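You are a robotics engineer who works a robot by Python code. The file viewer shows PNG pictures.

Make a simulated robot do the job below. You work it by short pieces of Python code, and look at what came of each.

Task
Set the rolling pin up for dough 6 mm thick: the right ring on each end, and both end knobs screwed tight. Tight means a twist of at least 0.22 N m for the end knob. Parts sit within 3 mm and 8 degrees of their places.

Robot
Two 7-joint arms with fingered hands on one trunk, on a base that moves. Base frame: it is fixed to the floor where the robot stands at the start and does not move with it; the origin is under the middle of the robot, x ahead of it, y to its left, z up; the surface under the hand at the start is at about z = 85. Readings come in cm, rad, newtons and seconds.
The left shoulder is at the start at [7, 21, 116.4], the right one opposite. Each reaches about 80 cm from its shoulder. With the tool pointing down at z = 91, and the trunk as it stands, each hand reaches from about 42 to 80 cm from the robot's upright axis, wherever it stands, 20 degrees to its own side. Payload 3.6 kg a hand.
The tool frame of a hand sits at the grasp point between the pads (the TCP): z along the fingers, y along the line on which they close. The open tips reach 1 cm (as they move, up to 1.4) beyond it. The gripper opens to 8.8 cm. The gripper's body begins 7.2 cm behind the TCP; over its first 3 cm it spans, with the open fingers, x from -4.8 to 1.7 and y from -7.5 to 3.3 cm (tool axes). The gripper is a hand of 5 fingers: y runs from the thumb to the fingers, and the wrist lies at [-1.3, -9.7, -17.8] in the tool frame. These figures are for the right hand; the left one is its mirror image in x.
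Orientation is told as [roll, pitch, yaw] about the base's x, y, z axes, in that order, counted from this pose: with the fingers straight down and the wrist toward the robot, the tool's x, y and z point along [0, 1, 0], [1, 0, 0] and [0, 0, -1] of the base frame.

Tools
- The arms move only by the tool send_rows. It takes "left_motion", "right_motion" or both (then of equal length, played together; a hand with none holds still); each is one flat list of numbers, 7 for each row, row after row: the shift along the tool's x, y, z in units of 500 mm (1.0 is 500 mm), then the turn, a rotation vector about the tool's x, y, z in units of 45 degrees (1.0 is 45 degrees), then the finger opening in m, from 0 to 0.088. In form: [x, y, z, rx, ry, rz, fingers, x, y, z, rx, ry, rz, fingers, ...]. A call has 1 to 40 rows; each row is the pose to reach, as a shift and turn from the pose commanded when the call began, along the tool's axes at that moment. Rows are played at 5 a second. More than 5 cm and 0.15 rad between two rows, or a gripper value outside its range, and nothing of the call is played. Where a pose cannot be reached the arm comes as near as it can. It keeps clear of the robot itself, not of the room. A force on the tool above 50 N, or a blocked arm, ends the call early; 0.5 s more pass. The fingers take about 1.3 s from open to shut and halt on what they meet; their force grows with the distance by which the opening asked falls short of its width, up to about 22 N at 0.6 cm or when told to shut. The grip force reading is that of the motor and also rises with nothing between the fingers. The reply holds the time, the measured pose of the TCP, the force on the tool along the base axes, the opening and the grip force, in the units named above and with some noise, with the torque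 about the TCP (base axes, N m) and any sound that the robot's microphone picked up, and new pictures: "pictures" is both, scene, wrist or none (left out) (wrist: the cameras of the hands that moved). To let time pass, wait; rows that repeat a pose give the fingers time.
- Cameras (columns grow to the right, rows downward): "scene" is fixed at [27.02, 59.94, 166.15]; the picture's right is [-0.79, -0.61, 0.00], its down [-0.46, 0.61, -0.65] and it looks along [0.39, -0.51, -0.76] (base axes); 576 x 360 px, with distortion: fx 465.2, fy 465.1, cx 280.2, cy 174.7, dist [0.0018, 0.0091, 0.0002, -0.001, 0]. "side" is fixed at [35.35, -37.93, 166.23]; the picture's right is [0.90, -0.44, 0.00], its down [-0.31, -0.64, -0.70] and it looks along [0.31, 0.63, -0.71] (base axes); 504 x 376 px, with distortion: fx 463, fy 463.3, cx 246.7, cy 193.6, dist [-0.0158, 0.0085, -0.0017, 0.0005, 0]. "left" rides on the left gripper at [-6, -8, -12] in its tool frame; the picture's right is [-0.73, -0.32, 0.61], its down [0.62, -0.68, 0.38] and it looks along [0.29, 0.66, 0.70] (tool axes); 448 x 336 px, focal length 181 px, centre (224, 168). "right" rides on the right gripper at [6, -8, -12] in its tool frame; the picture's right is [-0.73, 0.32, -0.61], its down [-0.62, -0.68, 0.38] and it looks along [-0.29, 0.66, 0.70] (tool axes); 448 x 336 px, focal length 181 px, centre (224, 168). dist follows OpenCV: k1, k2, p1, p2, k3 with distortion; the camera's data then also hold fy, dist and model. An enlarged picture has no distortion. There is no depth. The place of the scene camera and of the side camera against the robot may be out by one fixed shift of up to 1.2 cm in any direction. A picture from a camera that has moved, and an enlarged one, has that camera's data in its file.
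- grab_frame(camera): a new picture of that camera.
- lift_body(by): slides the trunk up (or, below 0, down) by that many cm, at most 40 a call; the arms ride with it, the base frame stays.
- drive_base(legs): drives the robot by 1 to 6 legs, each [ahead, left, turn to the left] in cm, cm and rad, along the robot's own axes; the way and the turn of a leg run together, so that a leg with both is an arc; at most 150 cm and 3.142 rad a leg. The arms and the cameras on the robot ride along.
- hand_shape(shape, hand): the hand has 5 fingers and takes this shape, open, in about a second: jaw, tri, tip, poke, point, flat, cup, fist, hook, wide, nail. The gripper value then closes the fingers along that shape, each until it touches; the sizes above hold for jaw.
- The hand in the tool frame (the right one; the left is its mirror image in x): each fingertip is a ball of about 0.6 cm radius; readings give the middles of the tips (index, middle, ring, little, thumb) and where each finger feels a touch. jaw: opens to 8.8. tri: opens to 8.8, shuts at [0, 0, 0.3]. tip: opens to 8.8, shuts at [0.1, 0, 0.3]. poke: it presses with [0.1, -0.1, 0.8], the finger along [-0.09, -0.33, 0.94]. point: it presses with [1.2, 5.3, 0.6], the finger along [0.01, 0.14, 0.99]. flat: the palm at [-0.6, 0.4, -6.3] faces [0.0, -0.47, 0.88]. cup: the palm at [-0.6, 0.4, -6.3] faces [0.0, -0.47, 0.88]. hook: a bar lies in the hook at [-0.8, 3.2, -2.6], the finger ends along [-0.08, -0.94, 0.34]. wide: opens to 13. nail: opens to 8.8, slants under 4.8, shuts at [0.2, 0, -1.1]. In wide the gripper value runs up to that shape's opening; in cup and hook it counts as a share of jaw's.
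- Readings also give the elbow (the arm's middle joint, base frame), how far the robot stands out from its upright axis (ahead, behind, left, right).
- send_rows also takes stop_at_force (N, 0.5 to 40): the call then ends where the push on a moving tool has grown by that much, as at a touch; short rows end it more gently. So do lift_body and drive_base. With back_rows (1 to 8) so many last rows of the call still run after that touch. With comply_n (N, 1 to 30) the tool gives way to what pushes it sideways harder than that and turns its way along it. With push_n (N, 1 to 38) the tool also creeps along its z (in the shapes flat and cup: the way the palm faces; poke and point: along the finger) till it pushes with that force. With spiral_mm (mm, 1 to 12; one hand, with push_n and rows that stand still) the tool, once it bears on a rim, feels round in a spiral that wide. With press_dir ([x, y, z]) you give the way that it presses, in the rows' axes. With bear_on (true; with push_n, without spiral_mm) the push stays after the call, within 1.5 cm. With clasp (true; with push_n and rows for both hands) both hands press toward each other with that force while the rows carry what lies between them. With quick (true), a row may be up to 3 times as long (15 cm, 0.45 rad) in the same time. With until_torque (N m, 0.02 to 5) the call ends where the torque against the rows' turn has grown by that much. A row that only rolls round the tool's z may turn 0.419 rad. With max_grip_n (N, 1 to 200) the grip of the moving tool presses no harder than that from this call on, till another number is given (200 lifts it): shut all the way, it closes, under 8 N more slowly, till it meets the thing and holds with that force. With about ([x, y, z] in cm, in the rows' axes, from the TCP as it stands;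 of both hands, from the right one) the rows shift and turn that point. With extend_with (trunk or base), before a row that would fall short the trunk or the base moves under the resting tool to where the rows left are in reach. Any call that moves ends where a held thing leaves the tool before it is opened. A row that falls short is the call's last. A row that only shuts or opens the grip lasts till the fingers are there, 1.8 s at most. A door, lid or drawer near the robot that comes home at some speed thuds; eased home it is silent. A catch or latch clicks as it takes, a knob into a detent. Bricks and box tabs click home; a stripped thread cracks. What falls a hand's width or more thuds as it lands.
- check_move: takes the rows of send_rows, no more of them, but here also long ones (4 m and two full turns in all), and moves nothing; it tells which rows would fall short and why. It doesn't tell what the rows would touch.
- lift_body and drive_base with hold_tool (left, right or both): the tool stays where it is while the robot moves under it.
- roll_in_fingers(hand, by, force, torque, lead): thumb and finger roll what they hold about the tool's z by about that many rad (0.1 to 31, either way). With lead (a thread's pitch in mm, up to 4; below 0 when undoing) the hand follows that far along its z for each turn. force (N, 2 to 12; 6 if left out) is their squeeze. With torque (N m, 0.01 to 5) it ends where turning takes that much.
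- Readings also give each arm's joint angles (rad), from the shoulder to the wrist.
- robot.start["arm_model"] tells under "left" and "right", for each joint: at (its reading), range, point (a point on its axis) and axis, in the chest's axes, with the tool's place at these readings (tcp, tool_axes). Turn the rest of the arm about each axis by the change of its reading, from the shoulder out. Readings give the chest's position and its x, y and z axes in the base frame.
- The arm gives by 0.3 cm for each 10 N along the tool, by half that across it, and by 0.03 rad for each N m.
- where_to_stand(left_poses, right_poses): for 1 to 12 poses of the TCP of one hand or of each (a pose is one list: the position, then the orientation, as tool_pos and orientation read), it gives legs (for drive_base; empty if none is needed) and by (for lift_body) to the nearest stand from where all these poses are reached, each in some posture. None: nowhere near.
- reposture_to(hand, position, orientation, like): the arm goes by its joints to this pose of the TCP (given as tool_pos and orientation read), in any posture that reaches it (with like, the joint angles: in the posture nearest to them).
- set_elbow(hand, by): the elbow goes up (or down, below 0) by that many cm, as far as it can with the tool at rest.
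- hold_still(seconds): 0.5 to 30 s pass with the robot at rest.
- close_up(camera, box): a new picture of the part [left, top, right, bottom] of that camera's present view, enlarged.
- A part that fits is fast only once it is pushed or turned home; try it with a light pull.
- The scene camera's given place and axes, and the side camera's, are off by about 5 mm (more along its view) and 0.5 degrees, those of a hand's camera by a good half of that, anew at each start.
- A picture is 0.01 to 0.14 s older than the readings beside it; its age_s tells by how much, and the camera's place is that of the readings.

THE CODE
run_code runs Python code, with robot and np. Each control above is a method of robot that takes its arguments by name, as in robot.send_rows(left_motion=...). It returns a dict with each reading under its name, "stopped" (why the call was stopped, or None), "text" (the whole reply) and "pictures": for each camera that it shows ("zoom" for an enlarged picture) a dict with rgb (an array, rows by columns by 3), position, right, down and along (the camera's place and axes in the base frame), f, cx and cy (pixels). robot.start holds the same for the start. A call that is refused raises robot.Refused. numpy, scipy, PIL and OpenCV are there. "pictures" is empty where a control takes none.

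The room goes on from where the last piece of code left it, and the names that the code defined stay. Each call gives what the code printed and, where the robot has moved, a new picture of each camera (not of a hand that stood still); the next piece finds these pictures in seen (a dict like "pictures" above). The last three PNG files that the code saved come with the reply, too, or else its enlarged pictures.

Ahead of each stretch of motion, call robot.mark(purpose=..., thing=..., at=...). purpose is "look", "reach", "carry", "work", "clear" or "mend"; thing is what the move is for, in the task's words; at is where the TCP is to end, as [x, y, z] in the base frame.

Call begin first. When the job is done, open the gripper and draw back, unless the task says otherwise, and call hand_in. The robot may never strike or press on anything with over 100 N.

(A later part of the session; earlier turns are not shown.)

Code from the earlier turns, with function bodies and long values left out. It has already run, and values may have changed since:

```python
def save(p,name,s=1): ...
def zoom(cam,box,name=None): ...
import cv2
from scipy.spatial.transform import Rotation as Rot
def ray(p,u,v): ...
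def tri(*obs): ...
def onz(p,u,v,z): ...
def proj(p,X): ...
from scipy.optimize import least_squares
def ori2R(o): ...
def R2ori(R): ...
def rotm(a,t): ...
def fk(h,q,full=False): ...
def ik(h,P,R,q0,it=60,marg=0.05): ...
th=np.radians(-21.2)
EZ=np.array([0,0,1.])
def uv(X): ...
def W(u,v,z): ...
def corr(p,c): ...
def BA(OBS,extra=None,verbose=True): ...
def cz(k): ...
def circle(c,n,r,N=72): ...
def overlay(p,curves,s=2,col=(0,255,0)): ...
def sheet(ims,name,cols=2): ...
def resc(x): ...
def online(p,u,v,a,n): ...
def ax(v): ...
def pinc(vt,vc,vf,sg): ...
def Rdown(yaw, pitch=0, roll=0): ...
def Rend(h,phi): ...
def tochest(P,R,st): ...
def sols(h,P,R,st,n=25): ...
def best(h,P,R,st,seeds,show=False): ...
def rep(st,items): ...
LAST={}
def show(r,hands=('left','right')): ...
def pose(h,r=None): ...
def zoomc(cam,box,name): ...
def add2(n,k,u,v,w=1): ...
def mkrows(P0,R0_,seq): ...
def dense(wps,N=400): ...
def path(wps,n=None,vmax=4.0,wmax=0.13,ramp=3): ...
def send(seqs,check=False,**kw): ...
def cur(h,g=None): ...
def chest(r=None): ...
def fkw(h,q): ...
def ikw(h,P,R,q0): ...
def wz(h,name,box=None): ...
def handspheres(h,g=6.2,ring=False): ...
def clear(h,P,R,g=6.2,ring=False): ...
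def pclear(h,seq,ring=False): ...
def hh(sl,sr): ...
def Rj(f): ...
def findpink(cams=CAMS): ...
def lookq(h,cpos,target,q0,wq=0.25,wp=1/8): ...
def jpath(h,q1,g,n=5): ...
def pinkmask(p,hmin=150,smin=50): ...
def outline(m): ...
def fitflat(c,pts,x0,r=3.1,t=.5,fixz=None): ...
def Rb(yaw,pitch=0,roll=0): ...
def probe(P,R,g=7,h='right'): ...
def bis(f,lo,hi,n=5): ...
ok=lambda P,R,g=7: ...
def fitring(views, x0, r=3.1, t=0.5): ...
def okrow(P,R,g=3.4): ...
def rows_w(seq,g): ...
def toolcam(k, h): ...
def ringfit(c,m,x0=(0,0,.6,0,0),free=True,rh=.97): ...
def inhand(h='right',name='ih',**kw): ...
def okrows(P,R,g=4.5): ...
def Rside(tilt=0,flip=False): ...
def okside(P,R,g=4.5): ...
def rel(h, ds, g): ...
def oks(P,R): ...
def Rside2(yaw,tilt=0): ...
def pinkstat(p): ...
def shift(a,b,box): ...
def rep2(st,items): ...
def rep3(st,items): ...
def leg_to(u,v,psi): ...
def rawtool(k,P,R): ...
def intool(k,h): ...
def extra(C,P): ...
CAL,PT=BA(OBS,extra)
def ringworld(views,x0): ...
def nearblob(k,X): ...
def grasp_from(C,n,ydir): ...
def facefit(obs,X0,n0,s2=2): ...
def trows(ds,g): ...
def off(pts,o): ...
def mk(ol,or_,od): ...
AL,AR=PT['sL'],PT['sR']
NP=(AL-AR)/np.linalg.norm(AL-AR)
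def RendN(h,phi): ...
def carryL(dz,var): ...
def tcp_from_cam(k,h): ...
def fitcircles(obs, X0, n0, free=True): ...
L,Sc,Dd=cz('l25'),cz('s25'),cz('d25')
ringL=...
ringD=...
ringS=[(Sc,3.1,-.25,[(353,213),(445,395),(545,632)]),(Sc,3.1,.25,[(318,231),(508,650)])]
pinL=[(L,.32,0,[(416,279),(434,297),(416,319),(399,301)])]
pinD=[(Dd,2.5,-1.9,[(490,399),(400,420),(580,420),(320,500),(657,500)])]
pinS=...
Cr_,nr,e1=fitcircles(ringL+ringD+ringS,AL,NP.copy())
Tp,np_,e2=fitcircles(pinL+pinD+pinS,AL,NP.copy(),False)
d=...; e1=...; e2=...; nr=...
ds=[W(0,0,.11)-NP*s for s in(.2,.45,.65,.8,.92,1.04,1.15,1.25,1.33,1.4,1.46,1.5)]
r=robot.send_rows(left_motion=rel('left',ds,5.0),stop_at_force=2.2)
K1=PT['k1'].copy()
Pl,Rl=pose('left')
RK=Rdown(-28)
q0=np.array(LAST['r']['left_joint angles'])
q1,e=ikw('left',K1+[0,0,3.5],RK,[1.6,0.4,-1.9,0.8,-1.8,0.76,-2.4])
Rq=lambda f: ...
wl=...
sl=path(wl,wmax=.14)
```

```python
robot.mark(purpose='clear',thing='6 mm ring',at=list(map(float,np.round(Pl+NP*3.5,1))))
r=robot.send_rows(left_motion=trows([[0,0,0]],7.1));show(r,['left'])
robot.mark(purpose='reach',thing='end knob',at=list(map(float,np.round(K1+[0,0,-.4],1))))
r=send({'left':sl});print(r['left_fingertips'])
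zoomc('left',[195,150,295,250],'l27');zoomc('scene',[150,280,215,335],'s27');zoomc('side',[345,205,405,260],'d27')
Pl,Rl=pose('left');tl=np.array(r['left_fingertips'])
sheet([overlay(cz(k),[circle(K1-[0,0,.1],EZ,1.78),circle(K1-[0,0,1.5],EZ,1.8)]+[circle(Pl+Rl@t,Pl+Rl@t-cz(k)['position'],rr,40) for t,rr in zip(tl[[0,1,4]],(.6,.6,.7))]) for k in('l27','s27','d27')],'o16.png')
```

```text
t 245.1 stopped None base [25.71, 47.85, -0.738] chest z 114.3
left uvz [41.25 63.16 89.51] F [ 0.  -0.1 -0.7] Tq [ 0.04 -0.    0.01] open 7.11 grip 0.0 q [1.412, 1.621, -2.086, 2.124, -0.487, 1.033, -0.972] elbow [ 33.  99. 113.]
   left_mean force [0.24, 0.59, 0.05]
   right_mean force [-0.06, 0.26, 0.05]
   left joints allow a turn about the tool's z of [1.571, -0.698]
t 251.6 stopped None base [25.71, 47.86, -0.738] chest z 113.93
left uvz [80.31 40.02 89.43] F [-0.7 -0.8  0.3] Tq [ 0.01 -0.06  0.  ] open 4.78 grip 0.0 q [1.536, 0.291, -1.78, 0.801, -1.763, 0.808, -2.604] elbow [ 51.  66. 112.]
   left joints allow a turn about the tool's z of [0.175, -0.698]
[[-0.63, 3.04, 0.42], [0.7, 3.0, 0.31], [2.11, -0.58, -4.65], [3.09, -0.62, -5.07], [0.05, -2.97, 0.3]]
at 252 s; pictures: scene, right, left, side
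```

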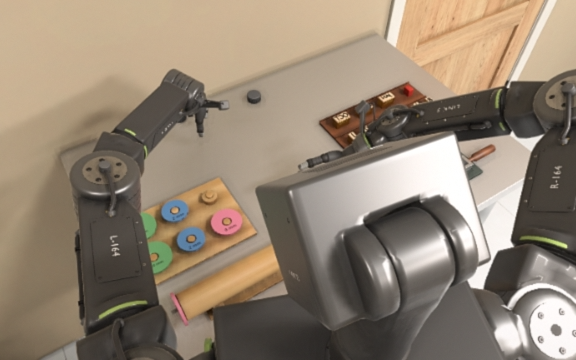

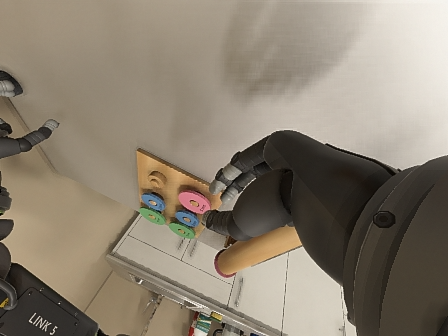

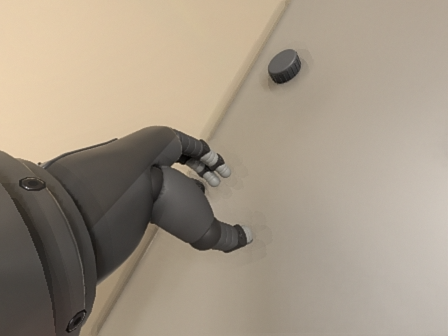

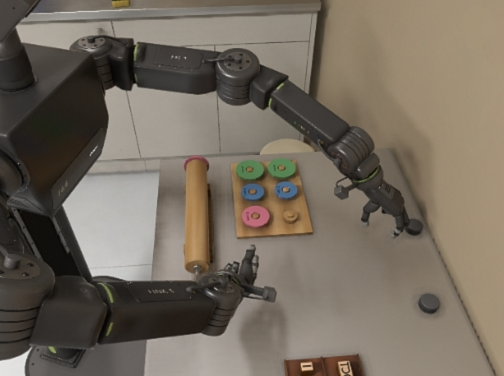

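View /workdir/runs/start0/o16.png

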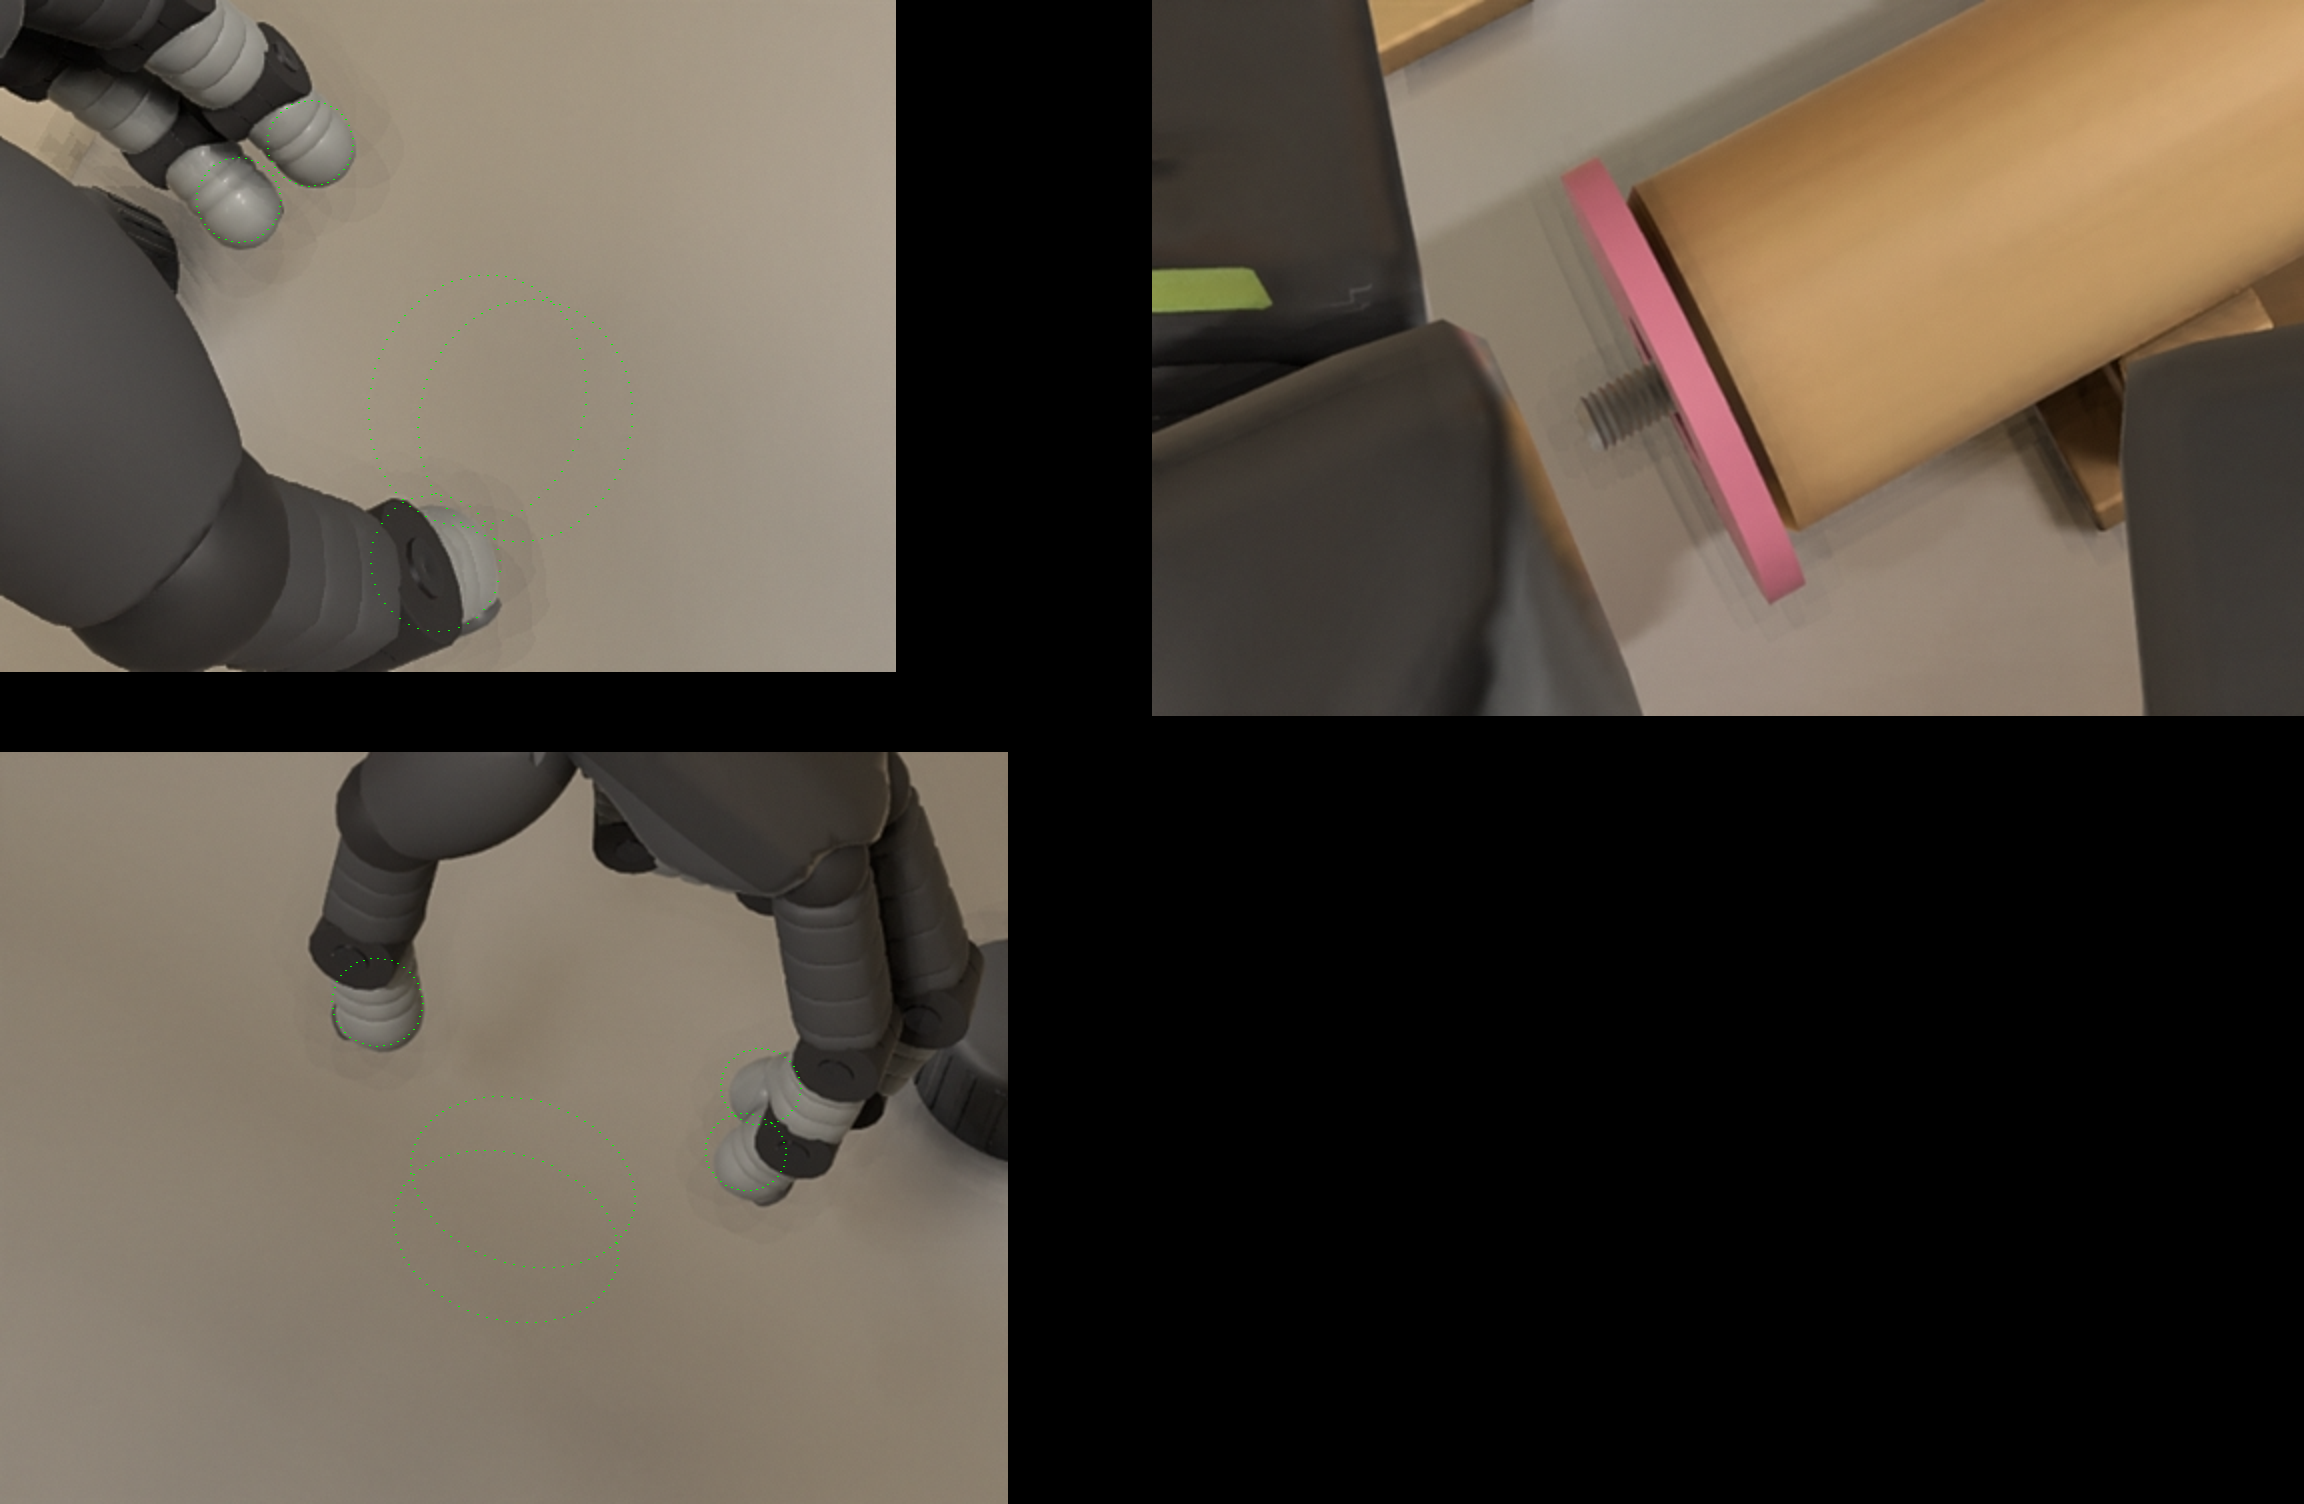

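```python
print(LAST['r']['text'].split('\n')[-3:])
print([round(float(np.degrees(Rot.from_matrix(sl[0][1].T@R_).magnitude())),1) for P_,R_,g in sl])
print([np.round(uv(P_),1).tolist() for P_,R_,g in sl[-9:]])
zoomc('side',[385,200,445,255],'d28');zoomc('side',[220,145,330,245],'d28b');zoomc('right',[0,55,70,125],'r28')
c=cz('d28b');print({n:np.round(proj(c,PT[n])[0]*2+.5).tolist() for n in('rn','bn','bf','gn','gf','c1')})
sheet([overlay(cz(k),[PT[n][None] for n in PT]) for k in('d28','d28b','r28')],'o17.png')
```

```text
['stands out: [79.4, 26.7, 34.1, 46.7]', 'chest position: [26.19, 47.57, 113.93]', 'chest axes: [[0.7386, -0.6741, -0.0037], [0.6741, 0.7386, 0.0004], [0.0025, -0.0028, 1.0]]']
[0.0, 0.1, 6.4, 14.3, 22.2, 30.1, 38.0, 45.8, 53.7, 61.5, 69.3, 77.1, 84.9, 92.7, 100.5, 108.3, 116.1, 123.8, 131.6, 139.2, 146.8, 154.3, 161.8, 168.7, 173.0, 174.9]
[[66.8, 53.8, 95.9], [68.8, 52.0, 95.5], [70.8, 50.2, 95.0], [72.8, 48.2, 94.4], [74.8, 46.2, 93.4], [76.8, 44.0, 92.1], [78.6, 42.0, 90.8], [79.8, 40.6, 89.9], [80.3, 40.0, 89.5]]
{'rn': [358.0, 533.0], 'bn': [335.0, 349.0], 'bf': [586.0, 335.0], 'gn': [315.0, 182.0], 'gf': [554.0, 170.0], 'c1': [219.0, 691.0]}
at 252 s; pictures: none, as the robot has not moved
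```

View /workdir/runs/start0/o17.png

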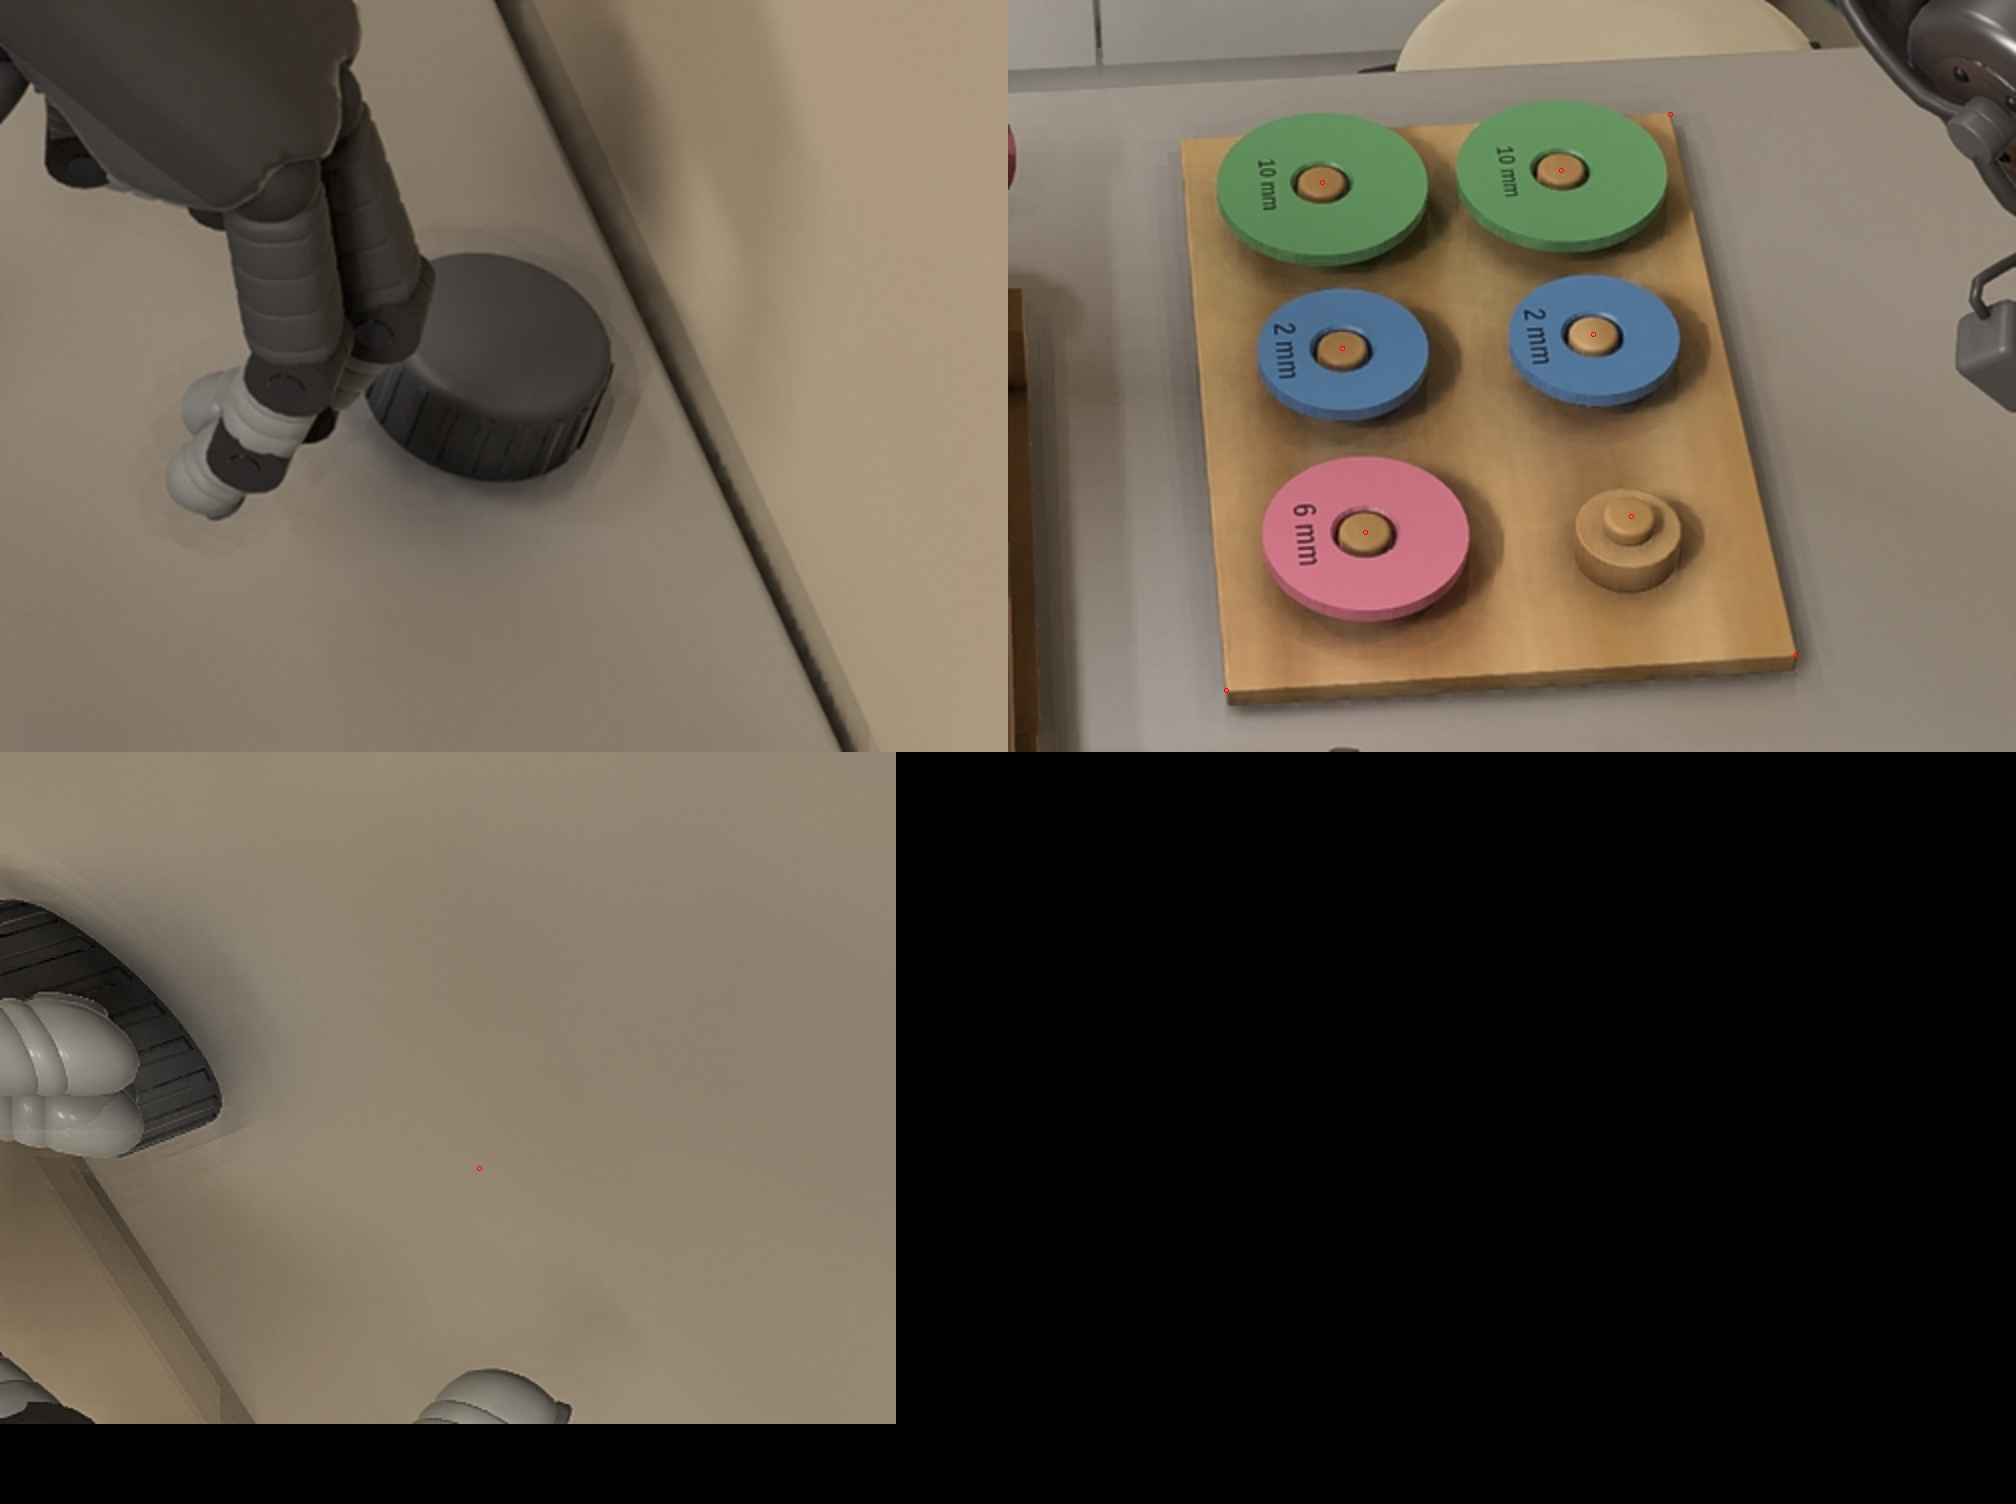

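```python
d=cz('d28')
obs=[(d,1.72,-.07,[(490,253),(570,282),(608,340),(580,398),(520,416),(440,395)]),(d,1.8,-1.55,[(500,481),(430,462),(570,460),(375,410)])]
def f(x):
    o=[]
    for c,rr,k,pts in obs:
        for u,v in pts: o.append(np.linalg.norm(onz(c,u/2-.25,v/2-.25,86.19+k)[:2]-x)-rr)
    return o
s=least_squares(f,K1[:2]+[8,0]);K1=np.r_[s.x,86.19];print(uv(K1),np.round(s.fun,2))
print('back edge',uv(onz(d,660/2,350/2,84.65)),uv(onz(d,840/2,740/2,84.65)))
for yaw in(-40,-28,-15,0):
    print(yaw,send({'left':[(K1+[0,0,3.3],Rdown(yaw),4.7),(K1+[0,0,-.4],Rdown(yaw),4.7)]},check=True)['text'].split('\n')[0])
```

```text
[89.928 42.638 86.19 ] [ 0.14  0.16  0.04 -0.07  0.01  0.12  0.09  0.08  0.05  0.04]
back edge [93.31 43.3  84.65] [93.275 35.102 84.65 ]
-40 left hand would fall short: row 1, 2 (row 1: joint 7 at its end (1 is at the shoulder); short by 7.2 cm and 0.157 rad; no clear posture reaches the last pose from here; it does with the base 10.0 cm ahead and 0.0 to the left and the trunk moved by -15.0; with extend_with the robot looks for a place from which the rows are in reach)
-28 left hand would fall short: row 1, 2 (row 1: joint 7 at its end (1 is at the shoulder); short by 6.6 cm and 0.0 rad; no clear posture reaches the last pose from here; it does with the base 10.0 cm ahead and 0.0 to the left; with extend_with the robot looks for a place from which the rows are in reach)
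-15 left hand would fall short: row 1, 2 (row 1: the arm is stretched; short by 6.3 cm and 0.14 rad; no clear posture reaches the last pose from here; it does with the base 10.0 cm ahead and 0.0 to the left; with extend_with the robot looks for a place from which the rows are in reach)
0 left hand would fall short: row 1, 2 (row 1: the arm is stretched; short by 6.3 cm and 0.297 rad; no clear posture reaches the last pose from here; it does with the base 10.0 cm ahead and 0.0 to the left; with extend_with the robot looks for a place from which the rows are in reach)
at 252 s; pictures: scene, side
```

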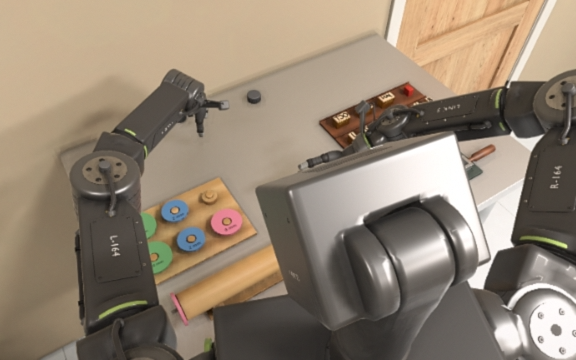

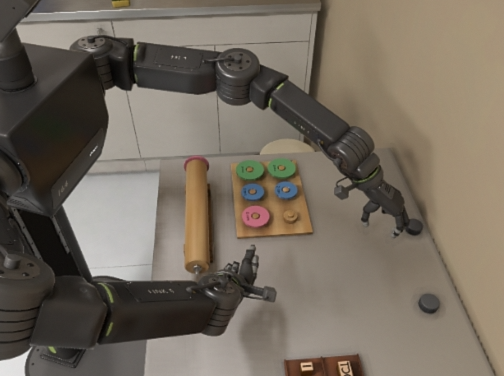

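```python
c=cz('l2_board');print([uv(onz(c,u/2,v/2,0)) for u,v in[(247,430),(425,373)]])
c=cz('scene0');print([uv(onz(c,u,v,0)) for u,v in[(70,343),(122,316)]])
zoomc('scene',[30,120,130,190],'s29');zoomc('side',[370,130,430,175],'d29');zoomc('left',[185,60,285,160],'l29')
sheet([overlay(cz(k),[np.array([W(u,v,84.65) for v in np.arange(20,75,.5)]) for u in(93.3,94.3,95.3)]) for k in('s29','d29','l29')],'o18.png')
```

```text
[array([ 91.943, 120.939,   0.   ]), array([92.988, 82.377, -0.   ])]
[array([93.695, 98.219,  0.   ]), array([93.548, 79.199,  0.   ])]
at 252 s; pictures: none, as the robot has not moved
```

View /workdir/runs/start0/o18.png

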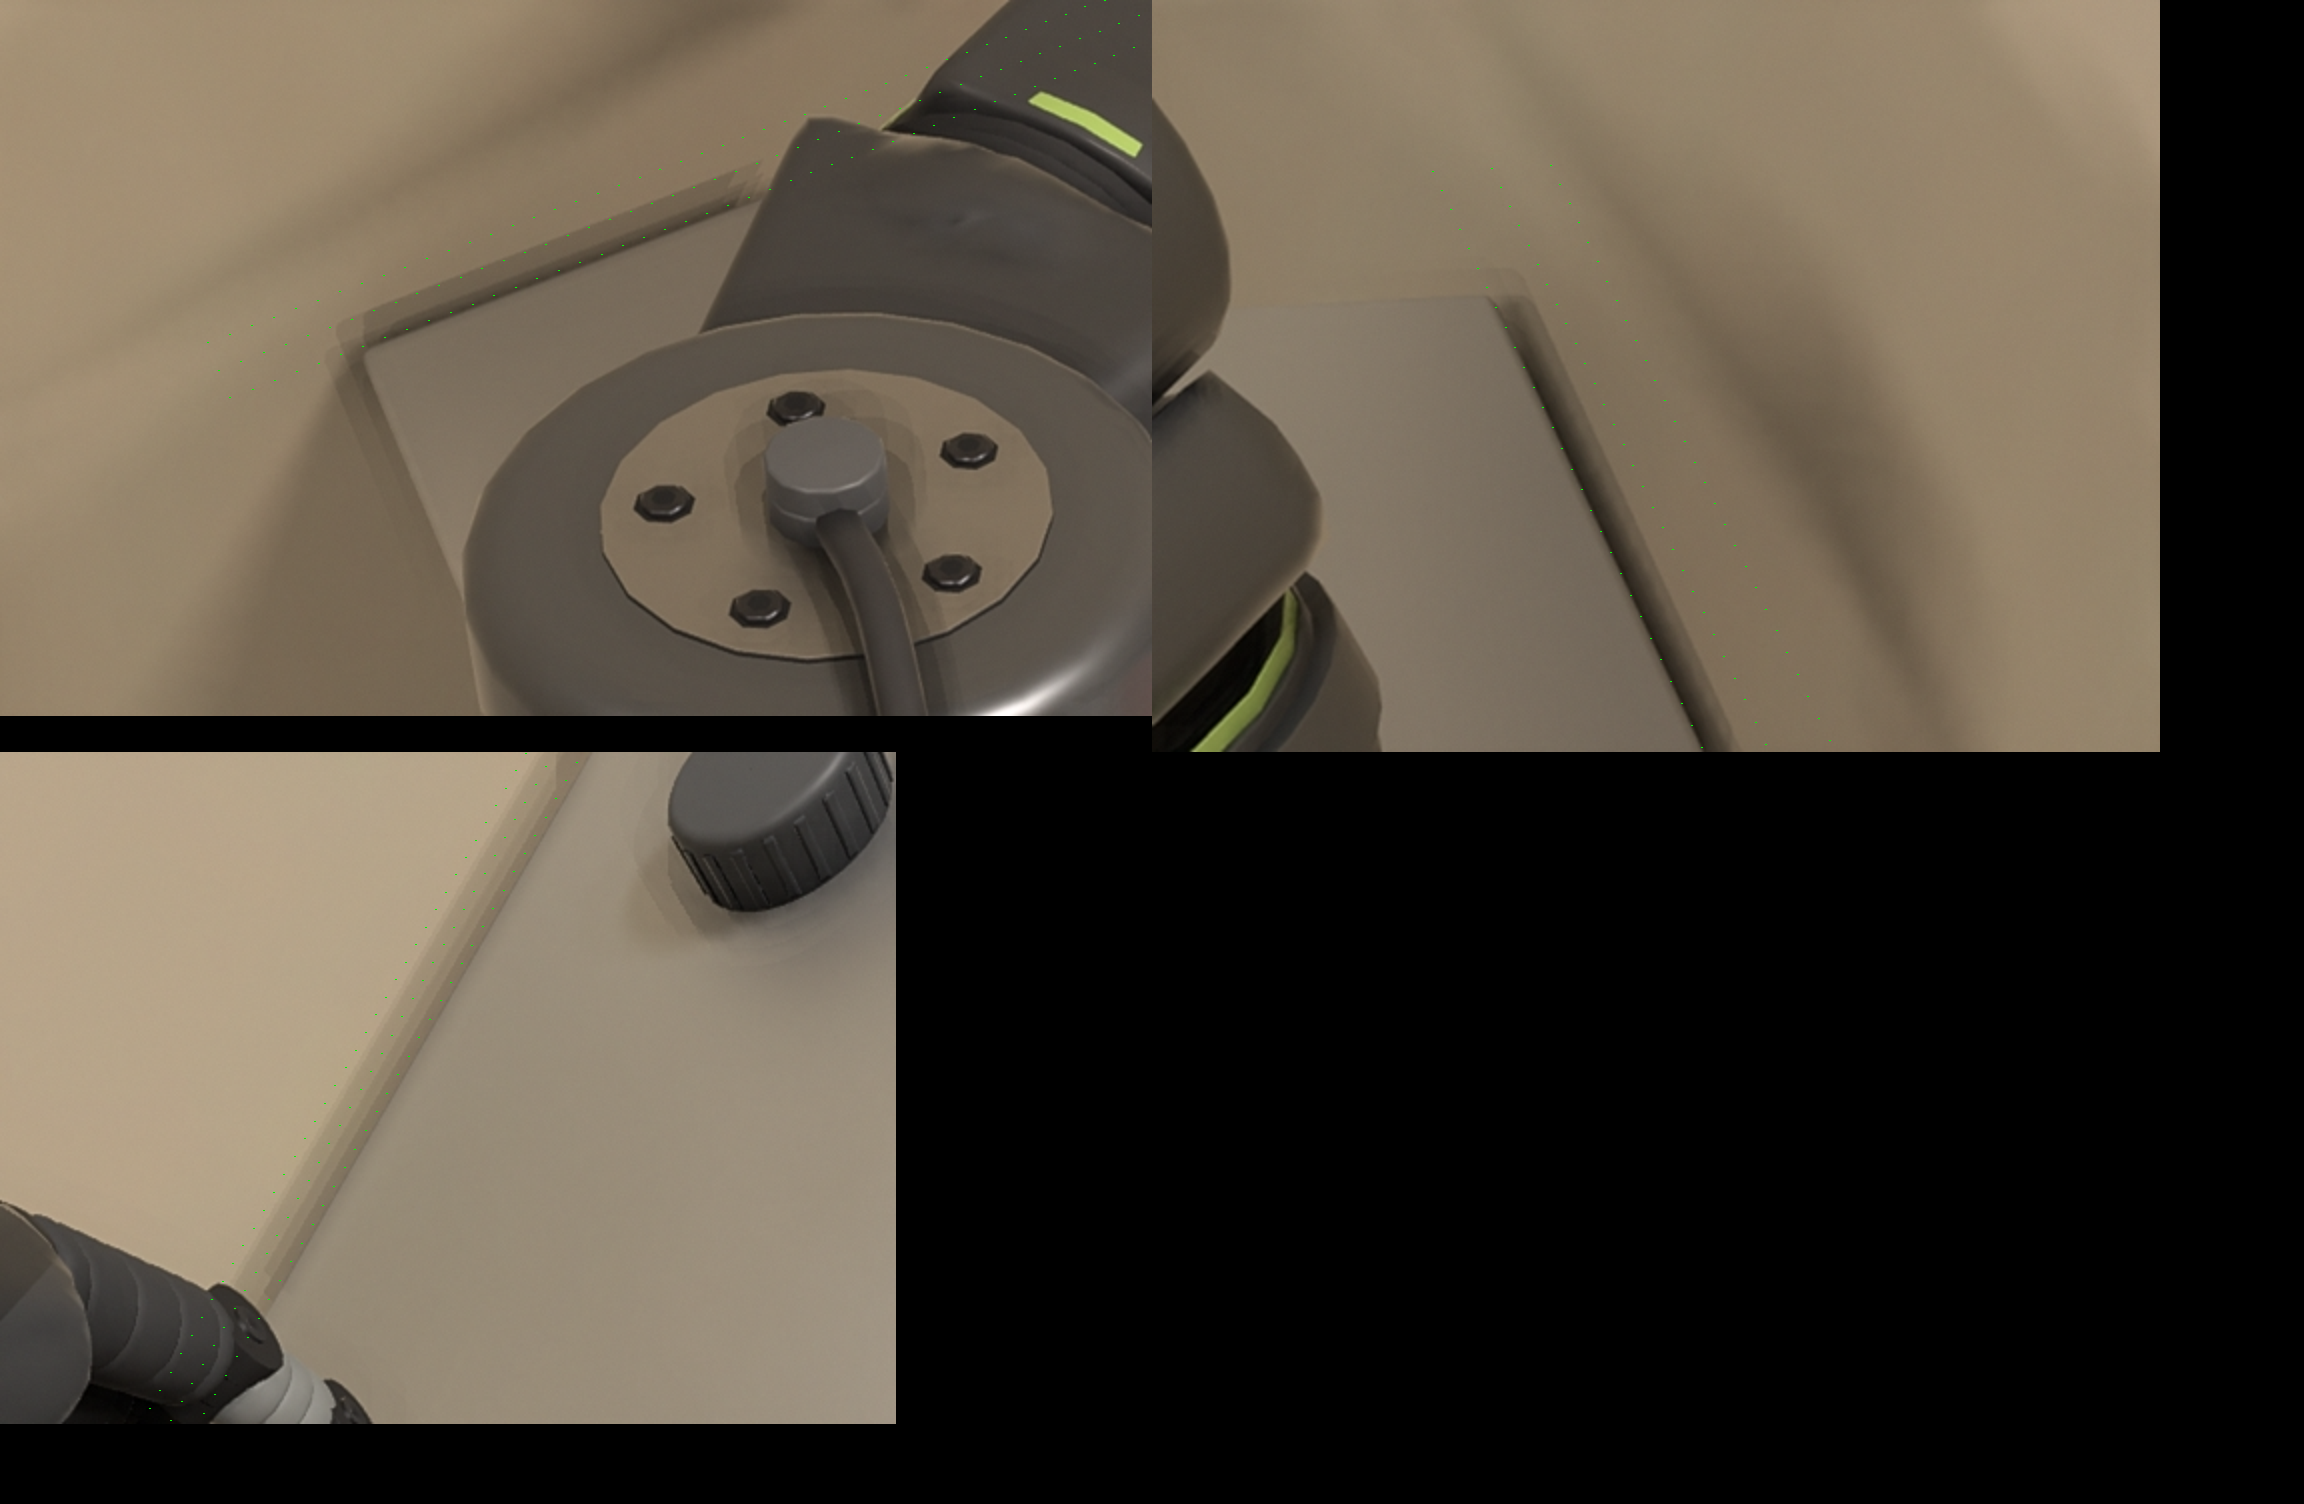

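```python
def Rlean(yaw,lean,pitch=0):
    return Rdown(yaw)@Rot.from_euler('y',lean,degrees=True).as_matrix()@Rot.from_euler('x',pitch,degrees=True).as_matrix()
def wallclear(h,P,R,g):
    s=handspheres(h,g);s=np.r_[s,[[3.6 if h=='left' else -3.6,2,-4,.85],[4 if h=='left' else -4,2.4,-7.5,.9]]];X=uv(P+s[:,:3]@R.T)
    return round(float((93.6-X[:,0]-s[:,3]).min()),1),round(float((X[2:,2]-s[2:,3]).min()-84.65),1)
ql=LAST['r']['left_joint angles']
for psi in(-36,-45):
  for yaw in(-40,-55,-70):
    for lean in(20,30,40):
        R_=Rlean(yaw,lean);P_=K1+[0,0,-.5]-R_[:,2]*.3
        b=best('left',P_,R_,(7,54.5,psi,112),[ql]);print(psi,yaw,lean,wallclear('left',P_,R_,4.5),b and (float(b[0]),b[1].tolist(),b[2].tolist()))
```

```text
-36 -40 20 (-0.0, 0.3) None
-36 -40 30 (0.4, 0.3) (0.12, [1.55, 0.42, -2.17, 0.57, -1.76, 0.66, -2.88], [36.0, 31.0, 110.0])
-36 -40 40 (0.5, 0.3) (0.28, [1.51, 0.41, -2.08, 0.62, -2.12, 0.75, -2.73], [36.0, 31.0, 109.0])
-36 -55 20 (0.1, 0.3) None
-36 -55 30 (0.9, 0.3) None
-36 -55 40 (0.9, 0.3) (0.21, [1.62, 0.52, -2.27, 0.83, -2.05, 0.51, -2.79], [34.0, 34.0, 112.0])
-36 -70 20 (0.3, 0.3) None
-36 -70 30 (1.2, 0.3) None
-36 -70 40 (1.5, 0.3) None
-45 -40 20 (-0.0, 0.3) (0.14, [1.6, 0.8, -2.06, 0.84, -1.77, 0.66, -2.86], [30.0, 41.0, 111.0])
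-45 -40 30 (0.4, 0.3) (0.33, [1.59, 0.78, -2.05, 0.92, -2.08, 0.74, -2.67], [30.0, 41.0, 111.0])
-45 -40 40 (0.5, 0.3) (0.43, [1.56, 0.75, -2.03, 0.95, -2.31, 0.85, -2.57], [31.0, 40.0, 110.0])
-45 -55 20 (0.1, 0.3) None
-45 -55 30 (0.9, 0.3) (0.07, [1.72, 0.82, -2.32, 0.98, -1.82, 0.47, -2.93], [29.0, 42.0, 113.0])
-45 -55 40 (0.9, 0.3) (0.3, [1.62, 0.86, -2.11, 1.08, -2.31, 0.62, -2.71], [29.0, 43.0, 112.0])
-45 -70 20 (0.3, 0.3) None
-45 -70 30 (1.2, 0.3) None
-45 -70 40 (1.5, 0.3) (0.09, [1.74, 0.89, -2.36, 1.11, -2.13, 0.31, -2.91], [28.0, 43.0, 114.0])
at 252 s; pictures: none, as the robot has not moved
```

```python
RD=Rlean(-53,38);PD=K1+[0,0,-.65]-RD[:,2]*.3
robot.mark(purpose='reach',thing='end knob',at=list(map(float,np.round(PD,1))))
r=robot.drive_base(legs=[[0,0,float(np.radians(-23))]],hold_tool='left');show(r);print(np.degrees(r['robot x, y, heading'][2]-th))
r=robot.hand_shape(shape='tip',hand='left');print(r['left_fingertips'])
sl=path([cur('left',8.6),(PD-RD[:,2]*4+[0,0,.3],RD,4.9)],vmax=2.5,wmax=.12)
print(len(sl),[wallclear('left',*s) for s in sl])
t=send({'left':sl+[(PD,RD,4.9)]},check=True)['text'];print(t)
```

```text
t 255.4 stopped None base [26.58, 48.02, -1.142] chest z 114.65
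left uvz [80.39 40.36 89.42] F [ 0.2 -0.2 -0.6] Tq [0.03 0.06 0.  ] open 4.78 grip 0.0 q [1.606, 1.052, -1.855, 1.398, -2.002, 0.829, -2.283] elbow [ 57.  70. 114.]
right uvz [39.3  15.4  95.12] F [ 0.2 -1.  -0.8] Tq [ 0.    0.   -0.01] open 1.23 grip 0.1 q [-1.169, 2.47, 0.67, 1.751, 0.051, 0.574, -1.831] elbow [  2.   4. 122.]
-44.231780203940005
[[-0.01, 4.86, 0.23], [0.66, -0.29, -3.52], [2.11, -0.58, -4.65], [3.09, -0.62, -5.07], [-0.07, -4.87, 0.2]]
10 [(7.0, 3.7), (6.7, 3.6), (6.3, 3.6), (5.8, 3.5), (5.3, 3.5), (4.6, 3.5), (3.9, 3.5), (3.3, 3.6), (2.9, 3.6), (2.7, 3.6)]
every row is in reach
left fingertips at the last pose, as now bent (base frame): [[100.4, 2.3, 85.7], [97.2, 6.9, 89.2], [97.6, 7.3, 90.8], [98.1, 7.5, 91.8], [97.6, 11.8, 85.8]]
at 256 s; pictures: scene, right, left, side
```

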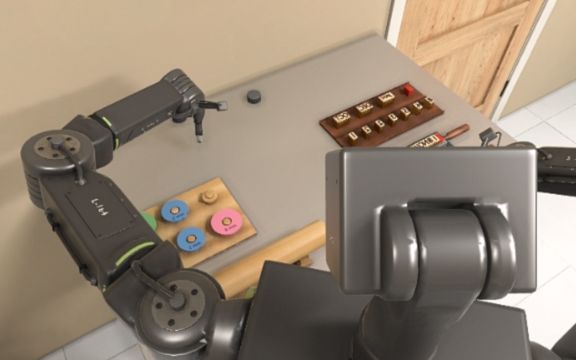

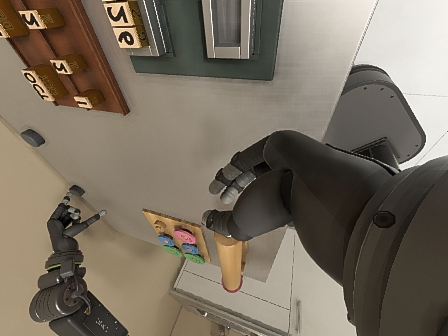

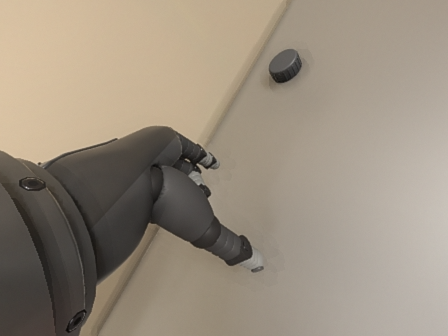

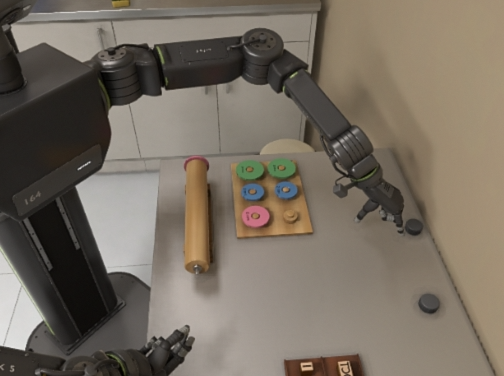

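```python
r=send({'left':sl});print(r['left_fingertips'])
zoomc('left',[195,150,295,250],'l30');zoomc('side',[385,200,445,255],'d30')
Pl,Rl=pose('left');tl=np.array(r['left_fingertips'])
def knobcv(K): return [circle(K-[0,0,.07],EZ,1.72),circle(K-[0,0,1.55],EZ,1.8)]
def tipcv(h,k,idx=(0,4)):
    P,R=pose(h);t=np.array(LAST['r'][h+'_fingertips']);return [circle(P+R@t[i],P+R@t[i]-cz(k)['position'],.7 if i==4 else .6,40) for i in idx]
sheet([overlay(cz(k),knobcv(K1)+tipcv('left',k)) for k in('l30','d30')],'o19.png')
```

```text
t 259.8 stopped None base [26.58, 48.02, -1.142] chest z 114.65
left uvz [87.74 40.81 89.25] F [-0.3  1.3 -0.2] Tq [-0.01  0.01 -0.01] open 4.88 grip 0.1 q [1.604, 0.88, -1.997, 1.189, -2.347, 0.754, -2.684] elbow [ 58.  65. 114.]
   left joints allow a turn about the tool's z of [0.175, -1.571]
[[-0.03, 3.04, 0.32], [0.72, -0.29, -3.85], [2.05, -0.64, -4.65], [3.09, -0.74, -5.17], [0.01, -3.17, 0.25]]
at 260 s; pictures: scene, left, side
```

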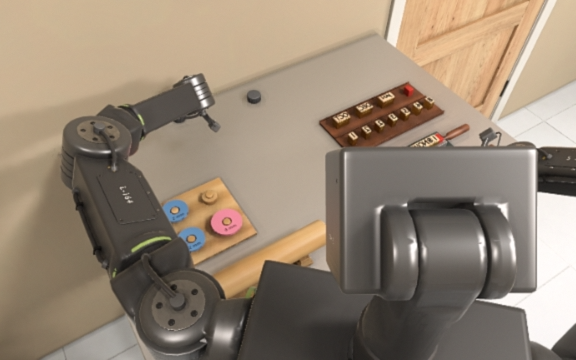

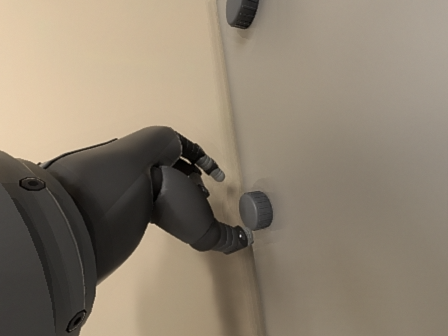

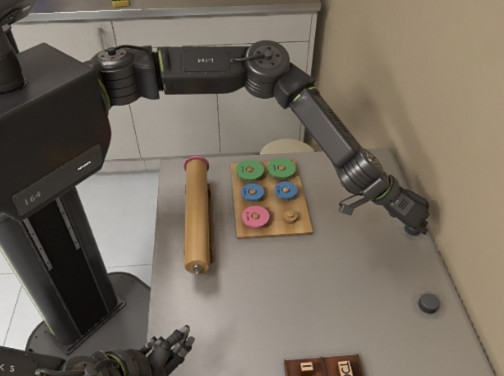

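View /workdir/runs/start0/o19.png

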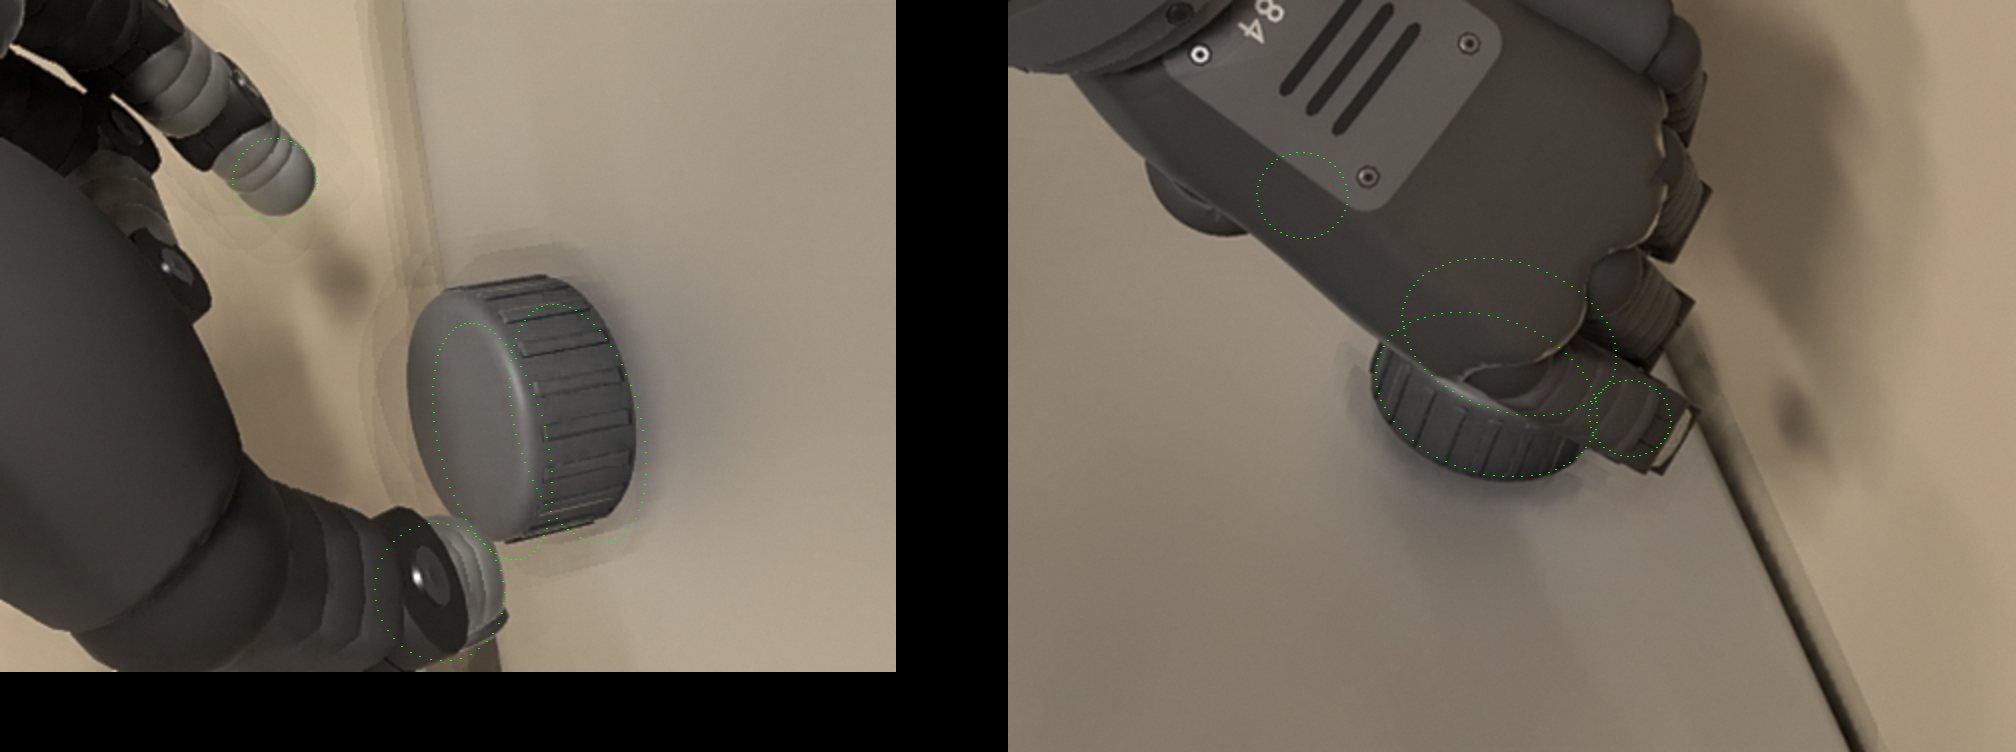

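```python
def knobsil(c,K,n=EZ,r=1.85,hh_=1.6):
    pts=np.r_[circle(K,n,r-.15,90),circle(K-n*.05,n,r-.05,90),circle(K-n*.18,n,r,90),circle(K-n*hh_,n,r,90)]
    return cv2.convexHull(proj(c,pts).astype('float32'))
def fitknob(views,K0,n=EZ,zsig=None,free_r=False):
    def f(x):
        o=[]
        for c,pts in views:
            H=knobsil(c,x[:3],n,x[3],x[4]);sc=np.linalg.norm(x[:3]-c['position'])/c['f']
            o+=[cv2.pointPolygonTest(H,(u/2-.25,v/2-.25),True)*sc/.03 for u,v in pts]
        return np.r_[o,(x[2]-K0[2])/(zsig or 10),(x[3]-1.85)/(.1 if free_r else .005),(x[4]-1.6)/(.1 if free_r else .005)]
    x0=np.r_[K0,1.85,1.6]
    s=least_squares(lambda d:f(x0+d-10),np.full(5,10.),diff_step=1e-3);x=x0+s.x-10
    print('knob',uv(x[:3]),'r,h',x[3:],'rms',round(float(np.sqrt(np.mean(s.fun**2))*.03),3));return x[:3]
pts=[(445,289),(500,280),(545,274),(590,300),(622,360),(636,440),(628,490),(600,520),(540,537),(505,542),(470,520),(425,450),(407,370),(415,320)]
fitknob([(cz('l30'),pts)],K1);Kf=fitknob([(cz('l30'),pts)],K1,zsig=.1)
fitknob([(cz('l30'),pts),(cz('d30'),[(362,375),(385,425),(440,468),(510,482),(560,470)])],K1,free_r=True)
Pc,Rc=tcp_from_cam('l30','left');print(uv(Pc),uv(Pl))
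```

```text
knob [89.608 42.16  86.577] r,h [1.849 1.6  ] rms 0.036
knob [89.717 42.177 86.51 ] r,h [1.852 1.601] rms 0.044
knob [89.623 42.186 86.595] r,h [1.824 1.593] rms 0.055
[87.673 40.691 89.232] [87.74  40.811 89.25 ]
at 260 s; pictures: none, as the robot has not moved
```

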